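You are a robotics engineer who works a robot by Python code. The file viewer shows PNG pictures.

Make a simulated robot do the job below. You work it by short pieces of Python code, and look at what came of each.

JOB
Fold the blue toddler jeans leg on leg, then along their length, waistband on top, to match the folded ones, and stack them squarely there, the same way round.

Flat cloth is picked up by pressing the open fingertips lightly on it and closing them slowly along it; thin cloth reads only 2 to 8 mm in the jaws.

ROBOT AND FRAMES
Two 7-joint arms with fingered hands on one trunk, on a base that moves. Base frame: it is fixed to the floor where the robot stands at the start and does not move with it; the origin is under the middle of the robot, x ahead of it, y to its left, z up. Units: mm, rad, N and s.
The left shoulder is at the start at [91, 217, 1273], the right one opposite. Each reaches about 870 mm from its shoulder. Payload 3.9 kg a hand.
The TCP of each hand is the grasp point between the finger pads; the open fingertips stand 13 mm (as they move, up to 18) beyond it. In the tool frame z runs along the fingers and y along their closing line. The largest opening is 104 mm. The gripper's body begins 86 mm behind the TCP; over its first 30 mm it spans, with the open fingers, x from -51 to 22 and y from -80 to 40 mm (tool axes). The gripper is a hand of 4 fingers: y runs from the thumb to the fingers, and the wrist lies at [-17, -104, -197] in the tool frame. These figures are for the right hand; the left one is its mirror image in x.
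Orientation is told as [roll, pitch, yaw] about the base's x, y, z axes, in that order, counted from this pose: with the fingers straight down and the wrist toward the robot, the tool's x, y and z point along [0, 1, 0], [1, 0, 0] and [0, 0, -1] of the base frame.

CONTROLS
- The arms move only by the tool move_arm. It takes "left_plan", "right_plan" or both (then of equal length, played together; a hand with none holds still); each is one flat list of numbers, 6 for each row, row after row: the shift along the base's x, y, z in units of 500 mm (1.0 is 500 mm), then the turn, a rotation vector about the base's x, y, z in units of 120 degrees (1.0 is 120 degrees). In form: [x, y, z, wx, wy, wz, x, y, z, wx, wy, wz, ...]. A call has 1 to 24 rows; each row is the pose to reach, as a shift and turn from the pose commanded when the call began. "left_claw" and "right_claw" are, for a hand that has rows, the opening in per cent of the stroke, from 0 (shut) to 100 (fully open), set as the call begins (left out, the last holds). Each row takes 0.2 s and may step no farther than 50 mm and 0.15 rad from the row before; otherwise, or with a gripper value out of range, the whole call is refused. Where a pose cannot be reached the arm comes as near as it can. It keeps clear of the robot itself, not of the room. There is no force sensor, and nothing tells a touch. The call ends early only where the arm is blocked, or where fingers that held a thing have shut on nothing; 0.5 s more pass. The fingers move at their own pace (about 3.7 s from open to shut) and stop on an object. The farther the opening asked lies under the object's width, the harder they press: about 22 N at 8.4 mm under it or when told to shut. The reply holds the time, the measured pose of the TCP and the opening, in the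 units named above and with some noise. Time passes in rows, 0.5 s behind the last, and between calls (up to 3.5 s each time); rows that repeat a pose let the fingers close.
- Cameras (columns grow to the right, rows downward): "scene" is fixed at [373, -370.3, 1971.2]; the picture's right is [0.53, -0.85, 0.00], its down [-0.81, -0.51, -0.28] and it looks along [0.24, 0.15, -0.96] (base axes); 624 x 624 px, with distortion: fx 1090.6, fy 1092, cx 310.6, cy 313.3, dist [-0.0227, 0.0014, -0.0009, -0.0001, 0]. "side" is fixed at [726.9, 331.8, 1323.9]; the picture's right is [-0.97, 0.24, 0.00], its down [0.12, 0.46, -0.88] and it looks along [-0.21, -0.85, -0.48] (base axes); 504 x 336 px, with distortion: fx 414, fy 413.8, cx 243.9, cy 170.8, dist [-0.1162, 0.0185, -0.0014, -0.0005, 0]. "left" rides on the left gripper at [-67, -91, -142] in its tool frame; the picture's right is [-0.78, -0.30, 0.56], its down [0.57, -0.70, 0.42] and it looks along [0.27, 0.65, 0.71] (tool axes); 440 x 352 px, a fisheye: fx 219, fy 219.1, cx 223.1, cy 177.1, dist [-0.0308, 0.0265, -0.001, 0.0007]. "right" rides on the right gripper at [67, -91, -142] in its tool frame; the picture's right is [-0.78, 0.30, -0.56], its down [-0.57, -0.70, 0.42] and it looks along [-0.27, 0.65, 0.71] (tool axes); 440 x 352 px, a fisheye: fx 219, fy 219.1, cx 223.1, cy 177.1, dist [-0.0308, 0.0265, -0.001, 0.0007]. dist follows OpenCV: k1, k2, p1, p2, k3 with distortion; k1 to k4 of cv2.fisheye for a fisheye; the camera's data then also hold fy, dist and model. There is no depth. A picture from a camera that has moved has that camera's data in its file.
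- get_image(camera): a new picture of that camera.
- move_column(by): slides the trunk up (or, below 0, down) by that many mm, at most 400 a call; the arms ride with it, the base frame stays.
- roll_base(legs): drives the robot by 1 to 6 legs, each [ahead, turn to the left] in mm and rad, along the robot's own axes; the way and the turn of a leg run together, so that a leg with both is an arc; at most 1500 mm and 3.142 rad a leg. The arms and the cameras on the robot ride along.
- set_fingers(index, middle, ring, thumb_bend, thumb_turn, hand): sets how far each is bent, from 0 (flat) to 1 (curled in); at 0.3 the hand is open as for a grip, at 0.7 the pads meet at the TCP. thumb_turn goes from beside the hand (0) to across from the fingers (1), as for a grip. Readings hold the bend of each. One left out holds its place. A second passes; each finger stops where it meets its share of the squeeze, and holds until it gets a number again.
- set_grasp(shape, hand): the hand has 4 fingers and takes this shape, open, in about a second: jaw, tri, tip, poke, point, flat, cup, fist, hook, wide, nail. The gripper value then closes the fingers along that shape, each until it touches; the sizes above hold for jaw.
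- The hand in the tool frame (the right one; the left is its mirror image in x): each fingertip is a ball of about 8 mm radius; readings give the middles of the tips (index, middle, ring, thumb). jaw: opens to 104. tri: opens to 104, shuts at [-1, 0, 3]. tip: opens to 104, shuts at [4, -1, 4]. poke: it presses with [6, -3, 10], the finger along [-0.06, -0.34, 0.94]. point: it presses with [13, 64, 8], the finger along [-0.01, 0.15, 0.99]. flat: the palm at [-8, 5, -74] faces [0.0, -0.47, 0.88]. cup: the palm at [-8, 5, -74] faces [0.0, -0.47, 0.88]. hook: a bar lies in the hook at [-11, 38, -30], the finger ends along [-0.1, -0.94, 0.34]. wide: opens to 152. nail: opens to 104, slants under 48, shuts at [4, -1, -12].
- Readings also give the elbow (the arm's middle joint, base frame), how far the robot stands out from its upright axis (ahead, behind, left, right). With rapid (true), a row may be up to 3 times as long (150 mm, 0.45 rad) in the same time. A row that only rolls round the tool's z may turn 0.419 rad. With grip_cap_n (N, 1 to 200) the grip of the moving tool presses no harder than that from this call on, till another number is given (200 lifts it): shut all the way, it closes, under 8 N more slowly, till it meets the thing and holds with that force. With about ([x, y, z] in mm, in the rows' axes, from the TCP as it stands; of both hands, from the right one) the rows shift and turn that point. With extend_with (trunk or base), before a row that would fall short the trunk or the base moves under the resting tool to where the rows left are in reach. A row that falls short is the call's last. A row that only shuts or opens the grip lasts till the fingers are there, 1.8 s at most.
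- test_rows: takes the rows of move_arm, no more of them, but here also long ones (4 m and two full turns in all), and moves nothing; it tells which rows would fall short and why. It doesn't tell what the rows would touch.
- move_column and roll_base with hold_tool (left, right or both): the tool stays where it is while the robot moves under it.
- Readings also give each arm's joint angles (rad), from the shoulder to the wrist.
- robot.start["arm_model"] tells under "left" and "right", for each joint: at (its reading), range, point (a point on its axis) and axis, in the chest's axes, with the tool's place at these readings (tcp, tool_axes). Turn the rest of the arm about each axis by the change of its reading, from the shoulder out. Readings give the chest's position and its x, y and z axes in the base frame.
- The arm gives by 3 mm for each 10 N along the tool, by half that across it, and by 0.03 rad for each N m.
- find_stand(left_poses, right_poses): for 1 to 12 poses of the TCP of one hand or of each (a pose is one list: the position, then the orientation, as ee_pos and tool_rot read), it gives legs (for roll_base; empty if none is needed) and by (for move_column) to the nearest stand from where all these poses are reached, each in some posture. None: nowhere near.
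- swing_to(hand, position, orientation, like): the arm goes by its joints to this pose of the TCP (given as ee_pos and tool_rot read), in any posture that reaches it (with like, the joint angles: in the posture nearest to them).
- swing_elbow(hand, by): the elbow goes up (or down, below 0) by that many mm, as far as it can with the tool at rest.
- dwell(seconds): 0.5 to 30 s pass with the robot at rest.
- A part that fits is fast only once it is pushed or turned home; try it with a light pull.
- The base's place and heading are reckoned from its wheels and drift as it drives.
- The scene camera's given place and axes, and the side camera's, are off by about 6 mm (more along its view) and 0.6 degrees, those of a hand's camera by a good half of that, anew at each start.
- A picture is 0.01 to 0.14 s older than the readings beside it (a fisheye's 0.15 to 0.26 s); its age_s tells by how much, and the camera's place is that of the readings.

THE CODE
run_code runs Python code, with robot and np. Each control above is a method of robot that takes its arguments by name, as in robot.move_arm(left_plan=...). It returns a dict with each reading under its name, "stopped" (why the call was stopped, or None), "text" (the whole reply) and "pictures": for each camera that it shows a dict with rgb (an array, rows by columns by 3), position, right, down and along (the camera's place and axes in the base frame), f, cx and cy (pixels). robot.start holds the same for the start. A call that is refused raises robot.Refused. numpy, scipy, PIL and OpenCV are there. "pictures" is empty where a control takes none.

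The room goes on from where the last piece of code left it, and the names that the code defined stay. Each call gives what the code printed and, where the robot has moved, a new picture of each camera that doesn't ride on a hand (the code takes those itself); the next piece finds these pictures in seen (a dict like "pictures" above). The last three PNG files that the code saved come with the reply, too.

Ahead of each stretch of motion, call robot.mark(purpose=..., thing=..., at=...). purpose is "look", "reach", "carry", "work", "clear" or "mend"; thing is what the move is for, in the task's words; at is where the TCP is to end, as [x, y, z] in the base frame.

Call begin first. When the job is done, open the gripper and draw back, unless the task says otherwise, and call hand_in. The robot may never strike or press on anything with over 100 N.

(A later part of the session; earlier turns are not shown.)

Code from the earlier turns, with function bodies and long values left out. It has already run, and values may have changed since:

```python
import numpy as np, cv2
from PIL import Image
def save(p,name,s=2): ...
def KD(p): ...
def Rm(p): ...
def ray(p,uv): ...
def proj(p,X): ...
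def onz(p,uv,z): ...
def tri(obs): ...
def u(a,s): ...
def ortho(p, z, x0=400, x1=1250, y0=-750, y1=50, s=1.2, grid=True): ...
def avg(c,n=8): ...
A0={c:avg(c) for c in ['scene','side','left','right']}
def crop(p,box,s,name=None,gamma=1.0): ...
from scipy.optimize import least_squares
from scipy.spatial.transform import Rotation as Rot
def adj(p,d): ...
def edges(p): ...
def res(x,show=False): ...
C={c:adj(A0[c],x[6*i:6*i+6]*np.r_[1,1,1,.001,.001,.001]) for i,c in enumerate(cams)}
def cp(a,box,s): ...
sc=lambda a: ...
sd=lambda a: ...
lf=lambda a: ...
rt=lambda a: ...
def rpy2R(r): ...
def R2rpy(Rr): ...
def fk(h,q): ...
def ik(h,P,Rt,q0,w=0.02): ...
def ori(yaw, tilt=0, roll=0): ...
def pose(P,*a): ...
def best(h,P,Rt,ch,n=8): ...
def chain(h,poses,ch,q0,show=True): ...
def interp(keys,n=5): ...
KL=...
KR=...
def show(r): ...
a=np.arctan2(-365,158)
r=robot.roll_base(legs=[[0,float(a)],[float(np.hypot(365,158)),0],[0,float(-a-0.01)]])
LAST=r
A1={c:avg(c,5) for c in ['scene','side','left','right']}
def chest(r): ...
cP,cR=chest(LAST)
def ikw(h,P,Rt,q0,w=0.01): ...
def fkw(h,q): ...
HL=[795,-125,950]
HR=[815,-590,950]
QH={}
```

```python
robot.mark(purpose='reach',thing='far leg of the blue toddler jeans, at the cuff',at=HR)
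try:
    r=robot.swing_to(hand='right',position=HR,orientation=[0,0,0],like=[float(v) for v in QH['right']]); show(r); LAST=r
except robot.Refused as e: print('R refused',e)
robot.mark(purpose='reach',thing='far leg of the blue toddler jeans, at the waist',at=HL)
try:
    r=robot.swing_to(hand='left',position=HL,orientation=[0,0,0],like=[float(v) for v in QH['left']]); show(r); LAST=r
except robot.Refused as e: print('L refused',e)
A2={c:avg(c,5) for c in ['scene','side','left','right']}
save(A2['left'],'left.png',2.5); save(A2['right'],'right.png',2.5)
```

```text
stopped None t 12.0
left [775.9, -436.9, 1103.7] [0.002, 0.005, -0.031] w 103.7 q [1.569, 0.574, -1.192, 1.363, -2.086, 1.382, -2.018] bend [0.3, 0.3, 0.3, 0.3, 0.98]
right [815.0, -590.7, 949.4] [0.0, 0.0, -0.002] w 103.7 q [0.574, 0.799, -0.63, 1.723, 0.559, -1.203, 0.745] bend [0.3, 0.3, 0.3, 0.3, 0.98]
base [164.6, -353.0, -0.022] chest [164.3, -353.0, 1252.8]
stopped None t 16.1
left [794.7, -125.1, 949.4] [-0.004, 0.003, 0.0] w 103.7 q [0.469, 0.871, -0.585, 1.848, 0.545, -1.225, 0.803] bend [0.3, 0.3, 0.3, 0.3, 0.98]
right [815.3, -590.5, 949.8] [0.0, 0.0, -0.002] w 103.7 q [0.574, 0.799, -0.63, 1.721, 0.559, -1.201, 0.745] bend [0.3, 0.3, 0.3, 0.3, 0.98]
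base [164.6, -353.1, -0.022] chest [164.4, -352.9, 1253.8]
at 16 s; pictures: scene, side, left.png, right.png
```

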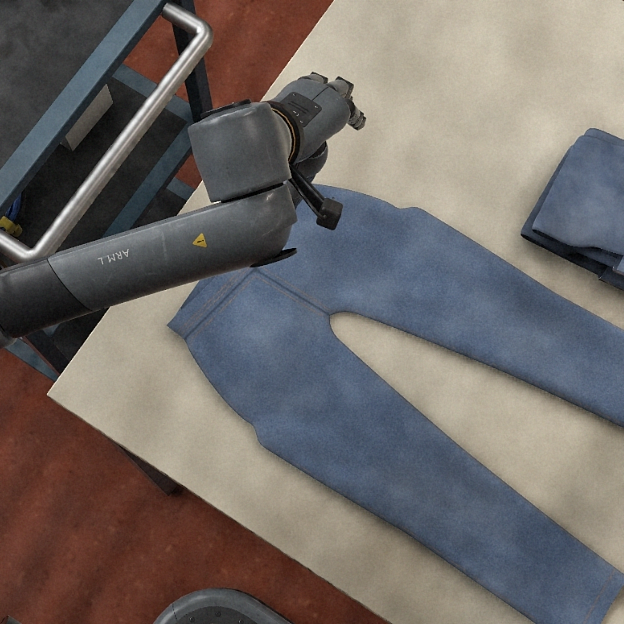

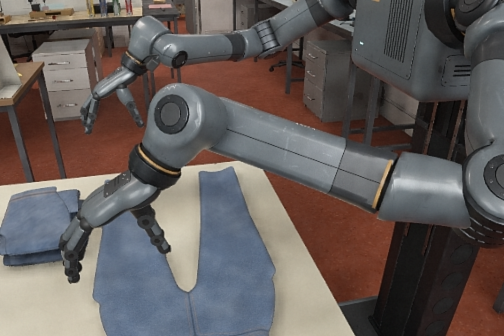

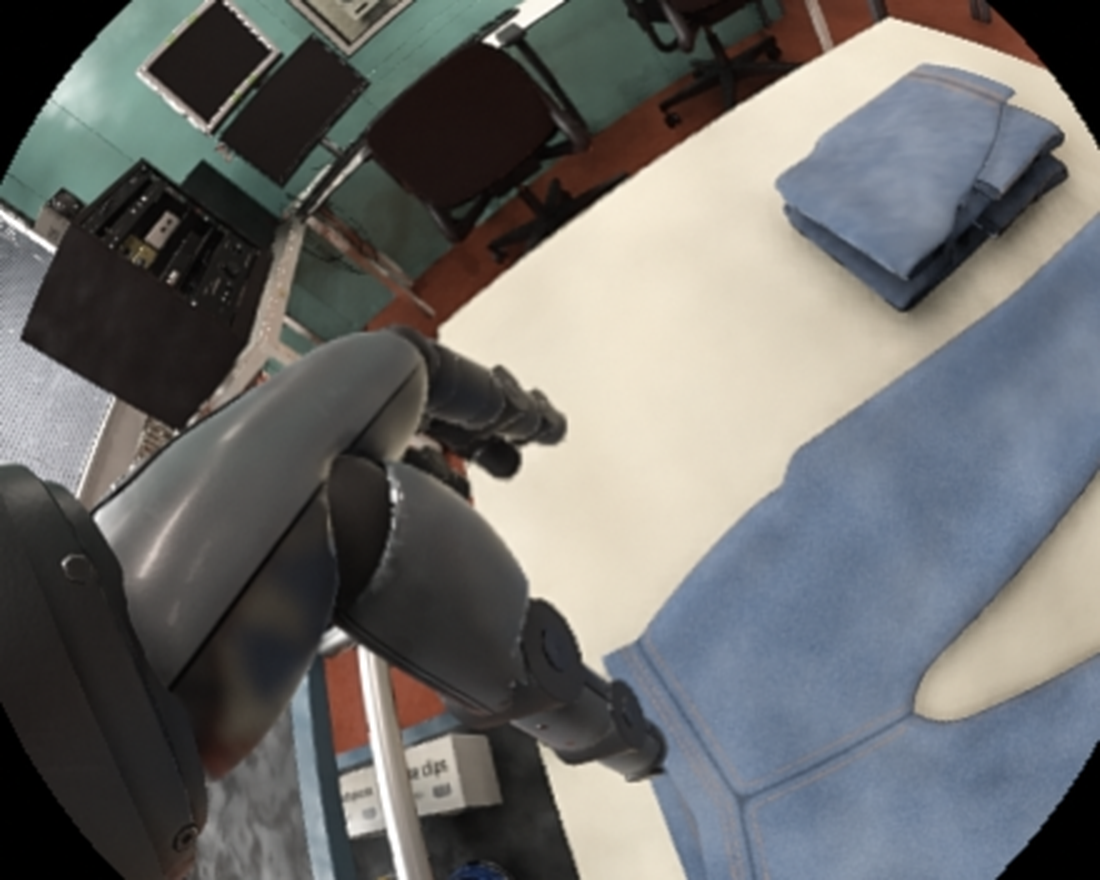

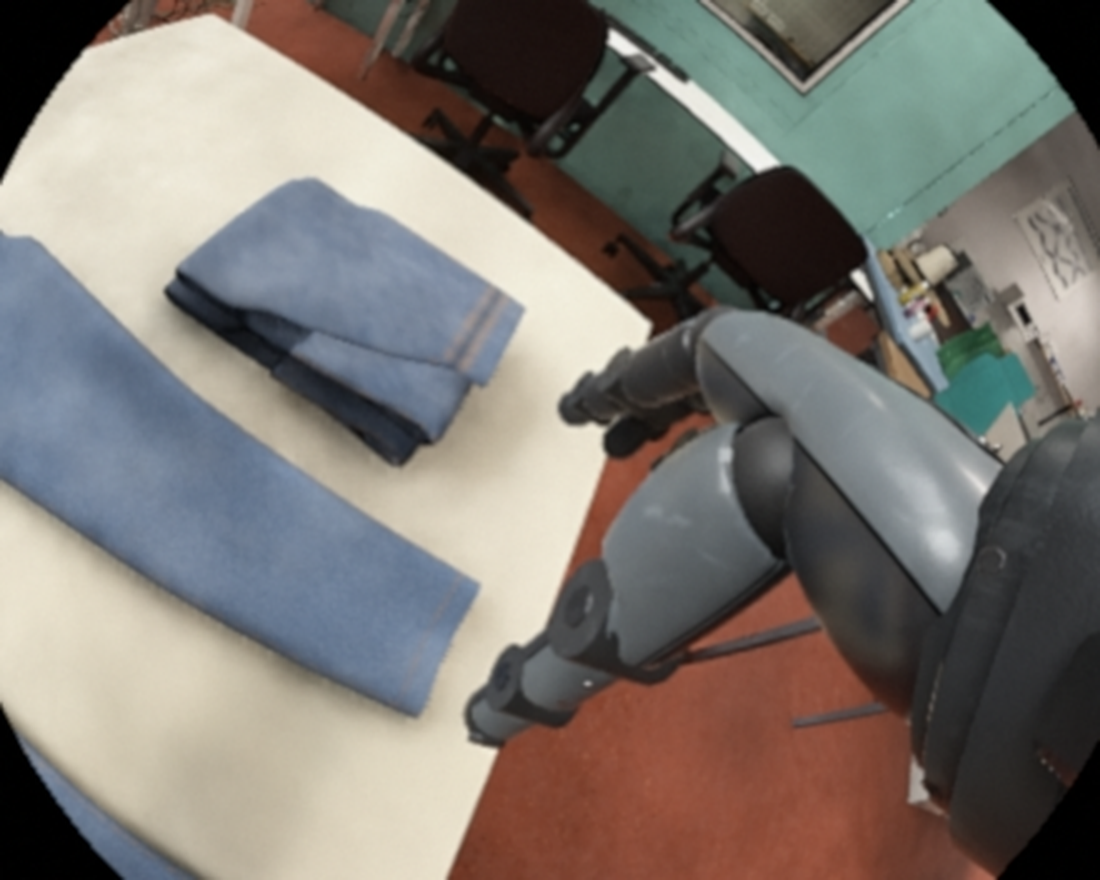

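```python
V={'S':A0['scene'],'D':A0['side'],'L0':A0['left'],'R0':A0['right'],'L1':A1['left'],'R1':A1['right'],'L2':A2['left'],'R2':A2['right']}
h_=lambda a:u(a,2.5)
s2=lambda a:cp(a,(140,150),4.5); d2=lambda a:cp(a,(80,140),4.5)
OBS={
'wfar':{'S':s2([615,93]),'L0':h_([678,488]),'R0':h_([331,169]),'L1':h_([440,780]),'L2':h_([603,657])},
'wnear':{'S':s2([121,789]),'L0':h_([782,695]),'R0':h_([191,259])},
'bandfar':{'S':s2([695,145]),'L0':h_([700,474]),'L2':h_([641,640]),'L1':h_([457,776])},
'crotch':{'S':s2([854,742]),'D':d2([489,686]),'L0':h_([867,495]),'R0':h_([364,288]),'L1':h_([580,846]),'L2':h_([914,711]),'R1':h_([20,183])},
'yoke':{'S':s2([523,540]),'L0':h_([774,560]),'R0':h_([297,233]),'L2':h_([744,799]),'L1':h_([499,866])},
'fco':{'D':d2([112,180]),'L0':h_([1035,170]),'L1':h_([900,453]),'R1':h_([408,304]),'R2':h_([480,585])},
'fci':{'D':d2([279,170]),'L0':h_([1094,210]),'L1':h_([964,539]),'R1':h_([361,360]),'R2':h_([419,717])},
'nco':{'D':d2([688,118]),'R1':h_([195,581])},
'nci':{'L1':h_([1063,688]),'R1':h_([261,483]),'D':np.array([199,171.])},
'sW1':{'D':cp([505,105],(0,175),9),'L0':cp([735,190],(300,35),10),'L1':h_([770,398]),'L2':h_([1015,92]),'R2':h_([487,386])},
'sW2':{'D':cp([105,188],(0,175),9),'L0':cp([508,102],(300,35),10),'L1':h_([713,340]),'R1':h_([453,176]),'R2':h_([525,309]),'L2':h_([924,63])},
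'sTNL':{'S':cp([170,715],(504,110),6),'D':cp([685,625],(0,175),9),'L0':cp([405,680],(300,35),10),'L2':h_([906,279]),'R2':h_([176,269]),'L1':h_([616,588])},
'sBNL':{'S':cp([102,745],(504,110),6),'D':cp([718,725],(0,175),9),'L0':cp([408,765],(300,35),10),'L2':h_([903,310]),'R2':h_([164,291]),'L1':h_([623,601]),'R1':h_([234,151])},
'sTNR':{'D':cp([712,140],(0,175),9),'L0':cp([850,305],(300,35),10),'L2':h_([1064,134]),'R2':h_([434,441]),'L1':h_([799,447])},
'sBNR':{'D':cp([772,235],(0,175),9),'L0':cp([866,398],(300,35),10),'L2':h_([1068,171]),'R2':h_([399,465]),'L1':h_([803,473]),'R1':h_([367,241])},
'sCuff':{'S':cp([655,965],(504,110),6),'D':cp([706,335],(0,175),9),'L2':h_([999,190]),'R2':h_([291,351])},
'sFL':{'S':cp([520,110],(504,110),6),'L2':h_([777,183]),'R2':h_([312,178]),'L1':h_([567,472])},
}
def tedges(p,z=796):
    E,col=edges(p); X=onz(p,E,z)
    red=(col[:,0]-col[:,1]>30); lab=np.full(len(E),-1)
    dark=col.max(1)<90
    lab[(abs(X[:,0]-440)<25)&red&(X[:,1]<-10)&(X[:,1]>-650)&(p['position'][0]>445 or p['model']=='radial')]=0
    lab[(abs(X[:,0]-1205)<40)&red&(X[:,1]<-40)&(X[:,1]>-640)]=1
    lab[(abs(X[:,1]-0)<25)&red&(X[:,0]>460)&(X[:,0]<1170)]=2
    lab[(abs(X[:,1]+675)<28)&red&(X[:,0]>460)&(X[:,0]<1170)&(p['position'][1]>-670)]=3
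    return E[lab>=0],lab[lab>=0]
TE={k:tedges(p) for k,p in V.items()}
names=list(OBS); vk=list(V)
def mount(p,d):
    Rr=Rm(p).T; return adj(p,np.r_[Rr@d[:3],Rr@d[3:6]*1e-3])
def drift(p,d):
    Rz=Rot.from_rotvec([0,0,d[2]*1e-3]).as_matrix(); q=adj(p,np.r_[0,0,0,0,0,d[2]*1e-3]); q['position']=Rz@(p['position']-[165,-353,0])+[165,-353,0]+[d[0],d[1],0]; return q
sc6=np.r_[1,1,1,.001,.001,.001]
def cams_(x):
    o={}
    for i,k in enumerate(vk):
        p=V[k]
        if k[0] in 'LR': p=mount(p,x[48:54] if k[0]=='L' else x[54:60])
        p=adj(p,x[6*i:6*i+6]*sc6)
        if k in('S','D','L0','R0'): p=drift(p,x[60:63])
        o[k]=p
    return o
def res2(x,showit=False):
    Cc=cams_(x); z,th,x0,x1,y0,y1=x[63:69]; P=x[69:].reshape(-1,3); out=[]
    a=np.array([np.cos(th*1e-3),np.sin(th*1e-3)]);b=np.array([-a[1],a[0]])
    for k in vk:
        E,l=TE[k]
        if len(E):
            X=onz(Cc[k],E[::3],z)[:,:2]; l=l[::3]; r=np.where(l<2,X@a,X@b)-np.array([x0,x1,y0,y1])[l]; out.append(r/3)
            if showit: print(k,[(kk,np.round([np.median(r[l==kk]),np.std(r[l==kk])],1)) for kk in range(4) if (l==kk).any()])
        ii=[i for i,n in enumerate(names) if k in OBS[n]]
        r=proj(Cc[k],P[ii])-np.array([OBS[names[i]][k] for i in ii]); out.append(r.ravel()/0.7)
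        if showit: print('    pts rms',np.sqrt((r**2).mean()).round(2),np.abs(r).max().round(1))
    pr=[]
    for i,k in enumerate(vk):
        s=(5,8) if i<2 else (2,3); pr+= [x[6*i:6*i+3]/s[0],x[6*i+3:6*i+6]/s[1]]
    for j in (48,54): pr+=[x[j:j+3]/2.5,x[j+3:j+6]/5]
    pr.append(x[60:63]/[10,10,20])
    out=np.concatenate(out); out=np.sign(out)*np.sqrt(2*(np.sqrt(1+out**2)-1))
    return np.concatenate([out]+pr)
P0=np.array([tri([(V[k],uv) for k,uv in OBS[n].items()])[0] for n in names])
x=np.r_[np.zeros(63),797,-18,446,1220,13,-664,P0.ravel()]
sol=least_squares(res2,x,max_nfev=40); x=sol.x; res2(x,True)
sd_=np.sqrt(np.diag(np.linalg.inv(sol.jac.T@sol.jac)))
print(x[:60].reshape(-1,6).round(1)); print('drift',x[60:63]); print('table',x[63:69],sd_[63:69])
for n,p in zip(names,x[69:].reshape(-1,3)): print(n,p.round(1))
XB=x.copy(); CC=cams_(x); PT=dict(zip(names,x[69:].reshape(-1,3)))
```

```text
S [(0, array([-0. ,  0.3])), (2, array([-0.3,  0.2]))]
    pts rms 0.49 1.4
D [(0, array([0.1, 0.3])), (3, array([-0. ,  0.7]))]
    pts rms 0.37 1.0
L0 [(0, array([-0.1,  0.2])), (1, array([0.1, 0.7])), (2, array([0.2, 0.4])), (3, array([0.1, 0.4]))]
    pts rms 0.42 0.9
R0 [(2, array([0.2, 0.5]))]
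    pts rms 0.41 0.7
L1 [(1, array([0. , 0.7])), (2, array([-0. ,  0.5])), (3, array([0. , 0.1]))]
    pts rms 0.49 1.4
R1 [(0, array([0.1, 0.2])), (1, array([0.3, 0.6])), (2, array([-0.2,  0.4]))]
    pts rms 0.46 1.0
L2 [(1, array([0.1, 0.6])), (2, array([1.4, 0. ])), (3, array([-0. ,  0.4]))]
    pts rms 0.37 1.0
R2 [(1, array([-0.4,  5.9])), (3, array([-0. ,  0.1]))]
    pts rms 0.46 1.4
[[-0.3 -1.3  3.  -3.5 -5.7 -1.2]
 [-3.2 -3.6  1.3 10.5  1.  -2.2]
 [ 2.1  0.4  0.1 -2.3 -1.9  1.1]
 [-1.2  0.7 -0.7 -0.2  2.8 -0.1]
 [ 1.8  0.2 -0.2 -2.2 -1.8  0.6]
 [ 0.3  0.9 -1.1  2.3  3.6  0.3]
 [-0.6 -0.1 -1.   2.2  2.3  0.1]
 [-1.9 -1.2  2.3  0.4 -5.2 -0.4]
 [-1.3 -2.4  4.9  2.3  0.  -8.6]
 [-1.3  2.5 -3.5 -1.  -6.5  4.1]]
drift [8.92 7.59 3.24]
table [ 781.54  -16.21  451.14 1246.87   28.44 -667.45] [3.04 3.26 2.74 4.04 3.67 3.57]
wfar [813.6 -54.9 790.2]
wnear [588.2 -52.7 792.9]
bandfar [812.2 -80.9 789.2]
crotch [ 696.9 -199.7  784.9]
yoke [ 698.  -100.5  787.9]
fco [ 855.3 -622.8  796. ]
fci [ 763.8 -621.5  793. ]
nco [ 522.2 -617.6  797.7]
nci [ 614.5 -618.1  793.4]
sW1 [ 962.9 -559.   828.4]
sW2 [1064.2 -555.   820.7]
sTNL [ 899.1 -346.   814.2]
sBNL [ 896.1 -337.9  791.4]
sTNR [ 911.1 -551.1  815.9]
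sBNR [ 899.2 -541.9  790.9]
sCuff [ 900.  -447.1  823. ]
sFL [1047.4 -345.6  813.7]
at 16 s; pictures: none, as the robot has not moved
```

```python
crop(A1['right'],(50,105,175,245),7,'a.png',0.8)
crop(A2['right'],(50,60,220,300),4.2,'b.png',0.7)
crop(A2['left'],(230,140,440,352),4.5,'c.png',0.8);
```

```text
at 16 s; pictures: a.png, b.png, c.png
```

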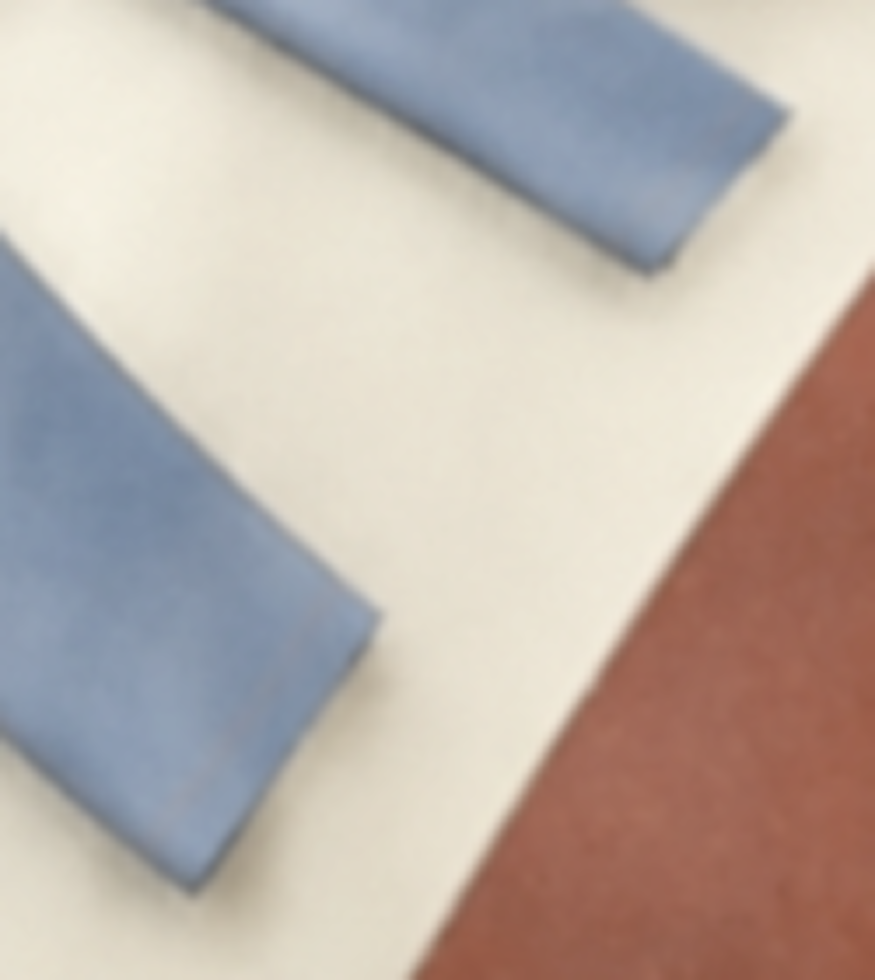

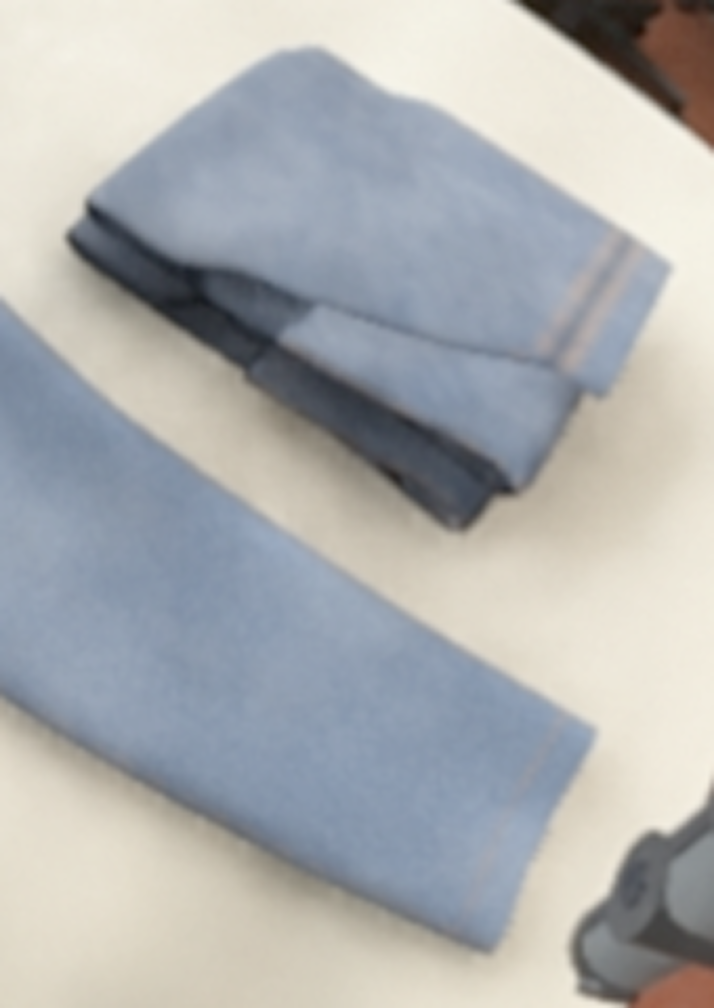

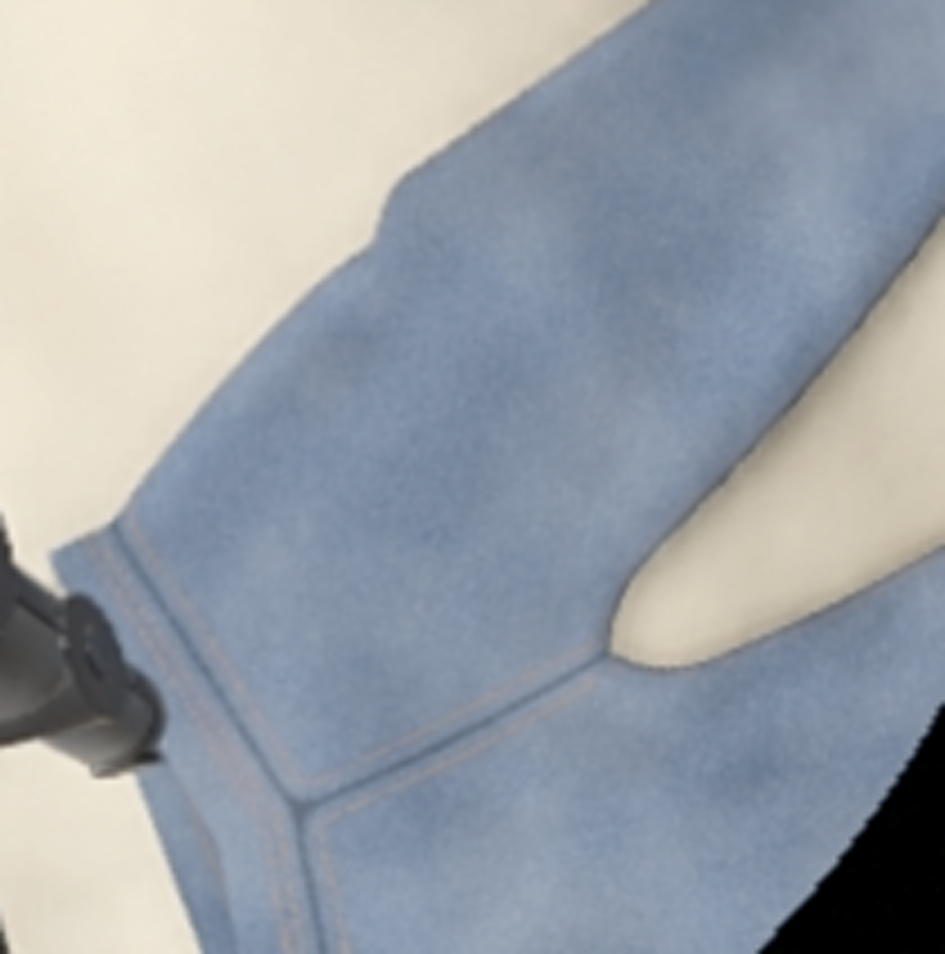

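```python
E,col=edges(A0['scene']); blue=(col[:,2]-col[:,0]>25)&(col[:,2]>90)
OUT=onz(CC['S'],E[blue],790)[:,:2]; OUT=OUT[(OUT[:,0]<885)]
for y in [-90,-110,-125,-140,-160,-190,-220,-300,-400,-480]:
    q=OUT[abs(OUT[:,1]-y)<1.5][:,0]; print(y,q.min().round(1),q.max().round(1))
CMD={'left':(np.array(HL,float),ori(0)),'right':(np.array(HR,float),ori(0))}
def rows(h,poses):
    P0,Ra=CMD[h]; o=[]
    for P,Rb in poses: o+=list((np.array(P)-P0)/500)+list(Rot.from_matrix(Rb@Ra.T).as_rotvec()/np.radians(120))
    return [float(v) for v in o]
def lin(h,P,Rb=None,n=None,step=35,astep=0.11,start=None,ease=True):
    P0,Ra=start or CMD[h]; P=np.array(P,float); Rb=Ra if Rb is None else Rb
    rv=Rot.from_matrix(Rb@Ra.T).as_rotvec()
    if n is None: n=int(max(1,np.ceil(np.linalg.norm(P-P0)/step),np.ceil(np.linalg.norm(rv)/astep)))
    s=np.linspace(0,1,n+1)[1:]
    if ease: s=0.55*s+0.45*(3*s**2-2*s**3)
    return [(P0+(P-P0)*t,Rot.from_rotvec(rv*t).as_matrix()@Ra) for t in s]
def go(L=None,R=None,lc=None,rc=None,test=False,quiet=False,**kw):
    global LAST
    a={}
    if L and R:
        n=max(len(L),len(R)); L=L+[L[-1]]*(n-len(L)); R=R+[R[-1]]*(n-len(R))
    if L: a['left_plan']=rows('left',L)
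    if R: a['right_plan']=rows('right',R)
    if test:
        r=robot.test_rows(**a); print(r['text']); return r
    if lc is not None: a['left_claw']=lc
    if rc is not None: a['right_claw']=rc
    r=robot.move_arm(**a,**kw); LAST=r
    if L: CMD['left']=L[-1]
    if R: CMD['right']=R[-1]
    if r['stopped']: print('STOPPED',r['text'])
    if not quiet:
        for h in (['left'] if L else [])+(['right'] if R else []):
            print(h,r[h+'_ee_pos'],'err',(np.array(r[h+'_ee_pos'])-CMD[h][0]).round(1),'rot',r[h+'_tool_rot'],'w',r[h+'_gripper_width'],'\n   q',r[h+'_joint angles'],'\n   bend',r[h+'_bend'],'tips',r[h+'_fingertips'])
    return r
def look(n=4,cs=('scene','side','left','right')):
    o={}
    for c in cs:
        p=avg(c,n)
        if c=='scene': q=dict(CC['S']); q['rgb']=p['rgb']; q['raw']=p
        elif c=='side': q=dict(CC['D']); q['rgb']=p['rgb']; q['raw']=p
        else: q=mount(p,XB[48:54] if c=='left' else XB[54:60]); q['raw']=p
        o[c]=q
    return o
```

```text
-90 817.0 818.2
-110 827.5 827.9
-125 833.1 833.9
-140 838.8 839.2
-160 844.2 844.5
-190 849.2 849.3
-220 678.6 862.5
-300 662.4 860.9
-400 855.5 855.6
-480 857.4 857.5
at 16 s; pictures: none, as the robot has not moved
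```

```python
GL=np.array([816,-123,825.]); GR=np.array([841,-585,825.])
robot.mark(purpose='reach',thing='outer seam of the far leg of the blue toddler jeans',at=[816,-123,800])
go(lin('left',GL,ori(12),n=8),lin('right',GR,ori(0),n=8),lc=40,rc=40)
A3=look()
save(A3['left'],'left.png',2.5); save(A3['right'],'right.png',2.5)
```

```text
left [816.3, -124.0, 825.1] err [ 0.3 -1.   0.1] rot [0.0, 0.003, 0.21] w 41.4 
   q [0.452, 0.648, -0.703, 1.485, 0.251, -1.065, 1.014] 
   bend [0.54, 0.54, 0.54, 0.54, 1.0] tips [[-8.6, 28.6, 4.0], [11.0, 28.7, 4.3], [32.2, 29.5, 0.1], [0.1, -28.5, 3.6]]
right [840.6, -584.9, 825.0] err [-0.4  0.1  0. ] rot [0.0, 0.0, 0.0] w 41.4 
   q [0.571, 0.613, -0.747, 1.34, 0.426, -0.909, 0.726] 
   bend [0.54, 0.54, 0.54, 0.54, 1.0] tips [[9.2, 28.8, 4.3], [-10.9, 27.6, 4.1], [-31.7, 29.8, 1.3], [-0.1, -29.8, 2.9]]
at 18 s; pictures: scene, side, left.png, right.png
```

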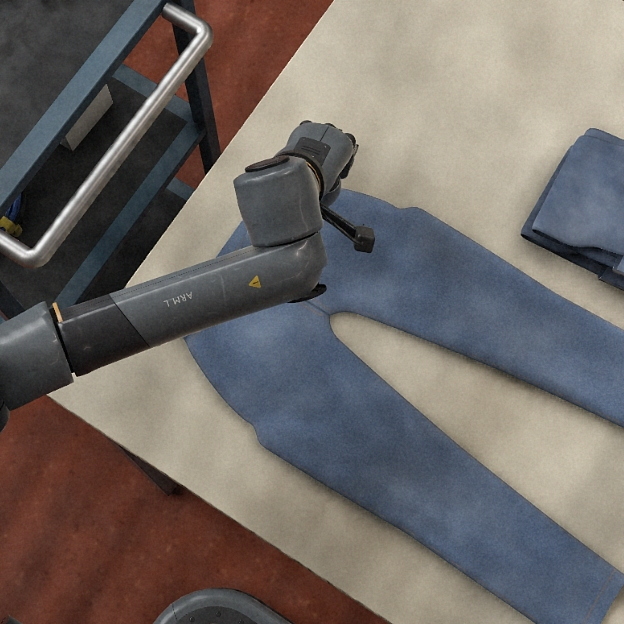

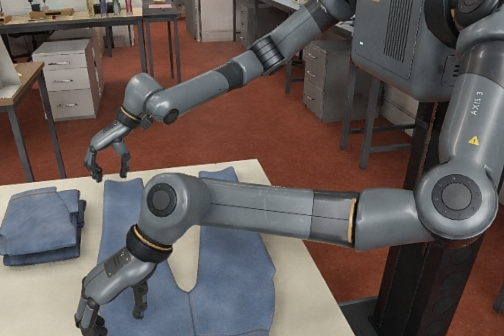

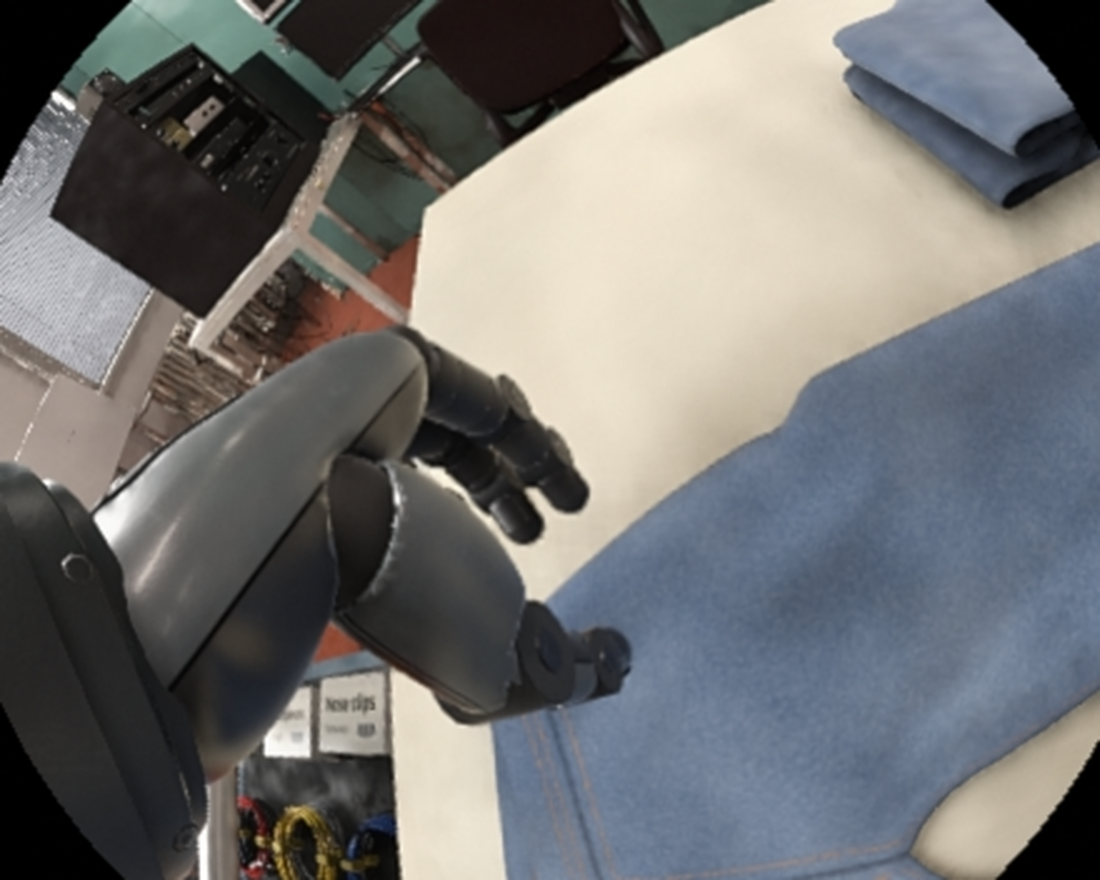

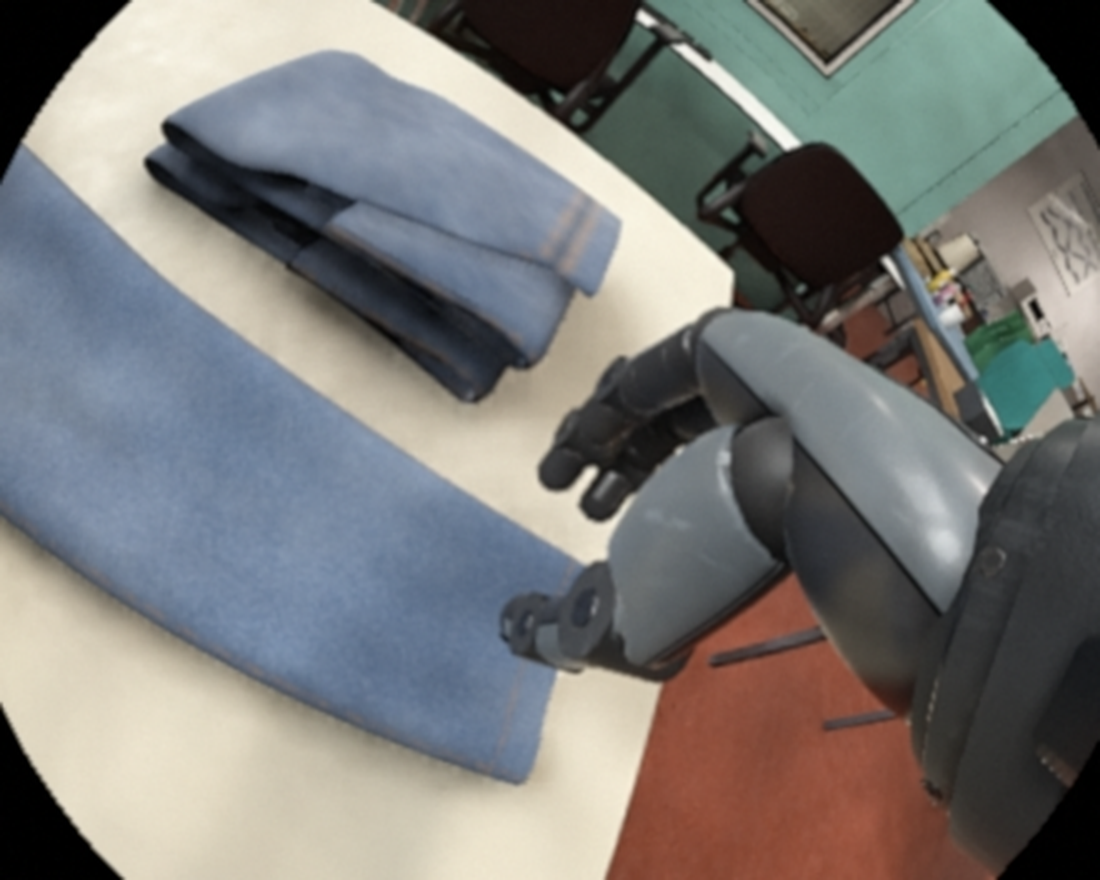

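```python
V['L3']=A3['left']['raw'];V['R3']=A3['right']['raw']
for n,k,a in [('crotch','L3',[912,852]),('sTNL','L3',[1014,150]),('sBNL','L3',[1005,207]),('sFL','L3',[835,40]),
              ('fci','R3',[524,784]),('sW1','R3',[594,296]),('sW2','R3',[620,222]),('sTNL','R3',[162,124]),('sBNL','R3',[144,162]),('sTNR','R3',[527,366]),('sBNR','R3',[472,402]),('sCuff','R3',[325,229])]:
    OBS[n][k]=h_(a)
OBS['hipfar']={'S':np.array([417,208.]),'L2':h_([792,457]),'L3':h_([810,380]),'L0':h_([787,361]),'D':d2([57,705])}
names=list(OBS); vk=list(V); TE={k:tedges(p,783) for k,p in V.items()}
def tedges2(p):
    E,col=edges(p); X=onz(p,E,782)
    red=(col[:,0]-col[:,1]>25); lab=np.full(len(E),-1)
    a=np.array([1,-.016]);b=np.array([.016,1]); xa=X[:,:2]@a; yb=X[:,:2]@b
    lab[(abs(xa-451)<20)&red&(yb<10)&(yb>-650)&(p['position'][0]>455 or p['model']=='radial')]=0
    lab[(abs(xa-1247)<40)&red&(yb<-20)&(yb>-630)]=1
    lab[(abs(yb-28)<20)&red&(xa>470)&(xa<1200)]=2
    lab[(abs(yb+667)<20)&red&(xa>470)&(xa<1200)&(p['position'][1]>-660)]=3
    return E[lab>=0],lab[lab>=0]
TE={k:tedges2(p) for k,p in V.items()}
NV=len(vk); o6=6*NV
def cams_(x):
    o={}
    for i,k in enumerate(vk):
        p=V[k]
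        if k[0] in 'LR': p=mount(p,x[o6:o6+6] if k[0]=='L' else x[o6+6:o6+12])
        p=adj(p,x[6*i:6*i+6]*sc6)
        if k in('S','D','L0','R0'): p=drift(p,x[o6+12:o6+15])
        o[k]=p
    return o
def res3(x,showit=False):
    Cc=cams_(x); z,th,x0,x1,y0,y1=x[o6+15:o6+21]; P=x[o6+21:].reshape(-1,3); out=[]
    a=np.array([np.cos(th*1e-3),np.sin(th*1e-3)]);b=np.array([-a[1],a[0]])
    for k in vk:
        E,l=TE[k]
        if len(E):
            X=onz(Cc[k],E[::3],z)[:,:2]; l=l[::3]; r=np.where(l<2,X@a,X@b)-np.array([x0,x1,y0,y1])[l]; out.append(r/np.where(l==1,6,3))
        ii=[i for i,n in enumerate(names) if k in OBS[n]]
        r=proj(Cc[k],P[ii])-np.array([OBS[names[i]][k] for i in ii]); out.append(r.ravel()/0.7)
        if showit: print(k,'pts rms',np.sqrt((r**2).mean()).round(2),np.abs(r).max().round(1))
    pr=[]
    for i,k in enumerate(vk):
        s=(5,8) if i<2 else (2,3); pr+= [x[6*i:6*i+3]/s[0],x[6*i+3:6*i+6]/s[1]]
    for j in (o6,o6+6): pr+=[x[j:j+3]/2.5,x[j+3:j+6]/5]
    pr.append(x[o6+12:o6+15]/[10,10,20])
    out=np.concatenate(out); out=np.sign(out)*np.sqrt(2*(np.sqrt(1+out**2)-1))
    return np.concatenate([out]+pr)
PT['hipfar']=np.array([862,-218,790.])
x=np.r_[XB[:48],np.zeros(12),XB[48:69],np.array([PT[n] for n in names]).ravel()]
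sol=least_squares(res3,x,max_nfev=30); x=sol.x; res3(x,True)
sd_=np.sqrt(np.diag(np.linalg.inv(sol.jac.T@sol.jac)))
print(x[:o6+12].reshape(-1,6).round(1)); print('drift',x[o6+12:o6+15]); print('table',x[o6+15:o6+21],sd_[o6+15:o6+21])
PT=dict(zip(names,x[o6+21:].reshape(-1,3)))
for n in names: print(n,PT[n].round(1))
XC=x.copy(); CC=cams_(x); XB[48:60]=x[o6:o6+12]
def tipsw(h,r=None):
    r=r or LAST; return np.array(r[h+'_ee_pos'])+np.array(r[h+'_fingertips'])@rpy2R(r[h+'_tool_rot']).T
def overlay(p,pts,s=2.5,box=None,name=None,gamma=0.8,col=(255,255,0)):
    box=box or (0,0,p['rgb'].shape[1],p['rgb'].shape[0]); im=np.ascontiguousarray(crop(p,box,s,None,gamma))
    if len(pts):
        for q in proj(p,pts):
            c=(q-np.array(box[:2])+.5)*s-.5; cv2.drawMarker(im,(int(c[0]),int(c[1])),col,cv2.MARKER_CROSS,10,1)
    if name: Image.fromarray(im).save(name)
    return im
A3=look(3)
overlay(A3['left'],tipsw('left'),5,(170,130,330,300),'a.png',0.6);overlay(A3['right'],tipsw('right'),5,(150,130,310,300),'b.png',0.6)
overlay(A3['side'],np.r_[tipsw('left'),tipsw('right')],5,(50,130,190,336),'c.png',0.6);
```

```text
S pts rms 0.51 1.1
D pts rms 0.41 1.0
L0 pts rms 0.42 0.8
R0 pts rms 0.44 0.8
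L1 pts rms 0.56 1.6
R1 pts rms 0.46 1.1
L2 pts rms 0.62 1.7
R2 pts rms 0.43 1.0
L3 pts rms 0.36 0.7
R3 pts rms 0.53 1.4
[[-0.7 -1.7  3.  -2.6 -6.5 -0.9]
 [-1.8 -3.  -0.6  9.4  4.2 -1. ]
 [ 2.2  0.2  0.6 -1.8 -2.   1.3]
 [-1.4  0.8 -0.9 -0.2  3.4 -0.2]
 [ 1.7 -0.2 -0.2 -2.8 -2.2  0.7]
 [ 0.3  1.1 -1.7  1.2  3.6  0.3]
 [-0.4 -0.8 -1.3  1.8  1.7  0.1]
 [-1.9 -1.5  1.5  2.  -4.6  0.6]
 [-0.3  1.5 -0.3  0.4  1.  -0.5]
 [ 0.2 -0.5  1.9 -0.2 -1.5 -0.6]
 [-1.7 -2.2  5.3  2.5 -0.5 -8.1]
 [-0.5  2.6 -3.8  0.4 -6.8  4.2]]
drift [8.9  7.42 2.56]
table [ 781.23  -16.58  451.74 1248.36   29.34 -667.14] [2.63 3.13 2.48 3.42 3.31 3.43]
wfar [814.4 -54.6 790. ]
wnear [589.  -52.  792.1]
bandfar [813.1 -80.6 789. ]
crotch [ 697.7 -199.8  784.4]
yoke [ 698.8 -100.1  787.5]
fco [ 855.9 -622.9  795.4]
fci [ 764.6 -621.8  792.5]
nco [ 522.6 -618.1  797.6]
nci [ 615.  -618.2  793.1]
sW1 [ 963.3 -558.6  828.3]
sW2 [1065.1 -554.6  819.9]
sTNL [ 899.3 -345.7  815.4]
sBNL [ 896.6 -337.7  790.8]
sTNR [ 911.4 -550.4  815.2]
sBNR [ 899.5 -541.5  790. ]
sCuff [ 901.3 -447.5  820.6]
sFL [1047.7 -345.1  814.6]
hipfar [ 862.4 -218.   789.8]
at 18 s; pictures: a.png, b.png, c.png
```

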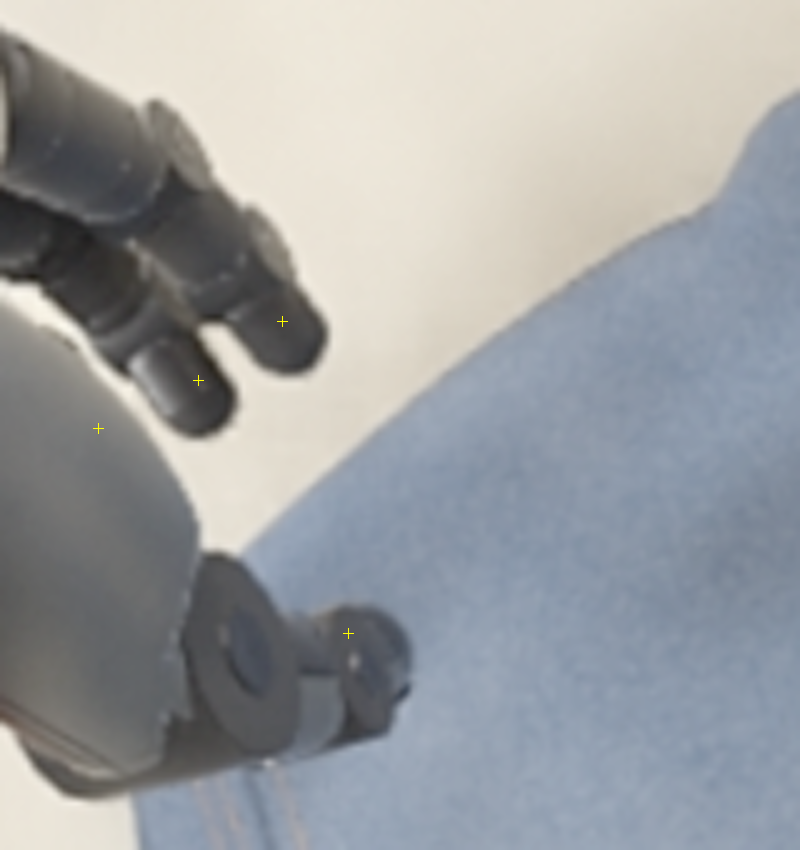

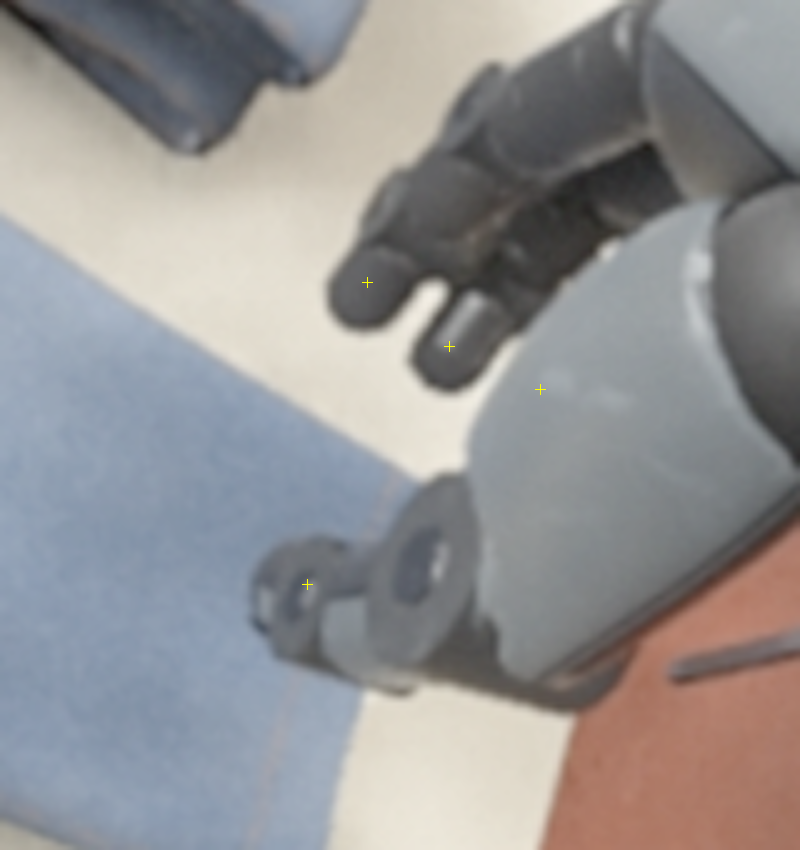

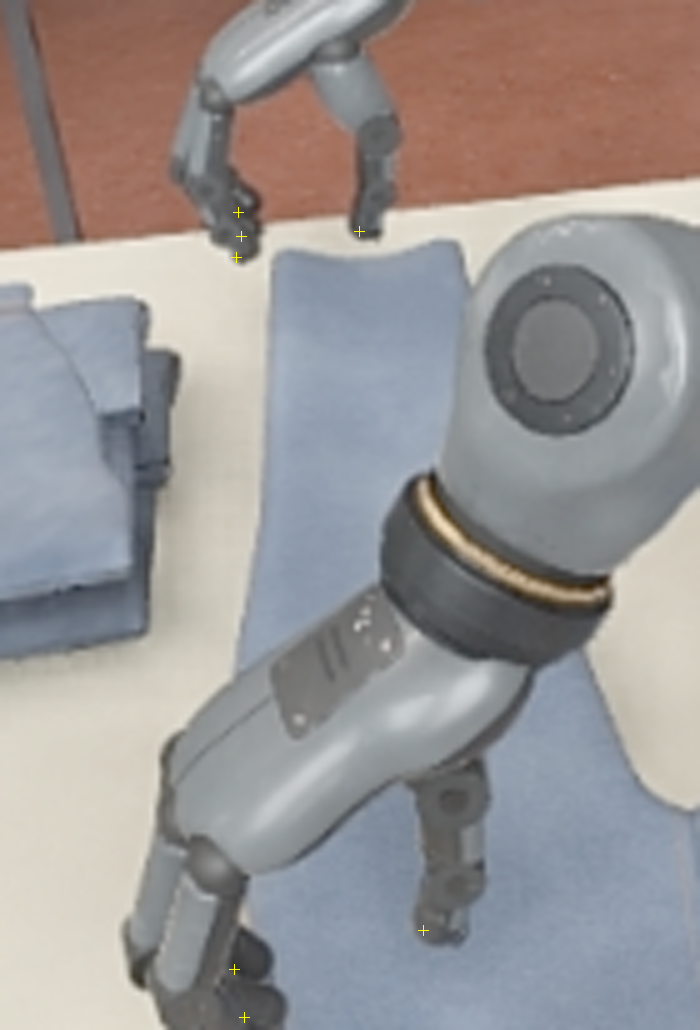

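```python
go(lin('left',[817,-123,794],n=4),lin('right',[841,-585,793],n=4))
A4=look(3)
overlay(A4['left'],[],5,(170,130,330,300),'a.png',0.6);overlay(A4['right'],[],5,(150,130,310,300),'b.png',0.6)
overlay(A4['side'],np.r_[tipsw('left'),tipsw('right')],5,(50,130,190,336),'c.png',0.6);
```

```text
left [817.4, -123.6, 794.2] err [ 0.4 -0.6  0.2] rot [0.0, 0.003, 0.21] w 41.4 
   q [0.447, 0.607, -0.726, 1.391, 0.216, -0.988, 1.026] 
   bend [0.54, 0.54, 0.54, 0.54, 1.0] tips [[-8.6, 28.6, 4.3], [11.0, 28.7, 4.3], [32.2, 29.5, 0.1], [0.1, -28.5, 3.6]]
right [841.0, -585.6, 793.0] err [ 0.  -0.6  0. ] rot [0.0, 0.0, 0.0] w 41.6 
   q [0.565, 0.567, -0.768, 1.239, 0.396, -0.831, 0.726] 
   bend [0.54, 0.54, 0.54, 0.53, 1.0] tips [[9.2, 28.8, 4.3], [-10.9, 27.6, 4.1], [-31.7, 29.8, 1.3], [-0.1, -29.8, 2.9]]
at 19 s; pictures: scene, side, a.png, b.png, c.png
```

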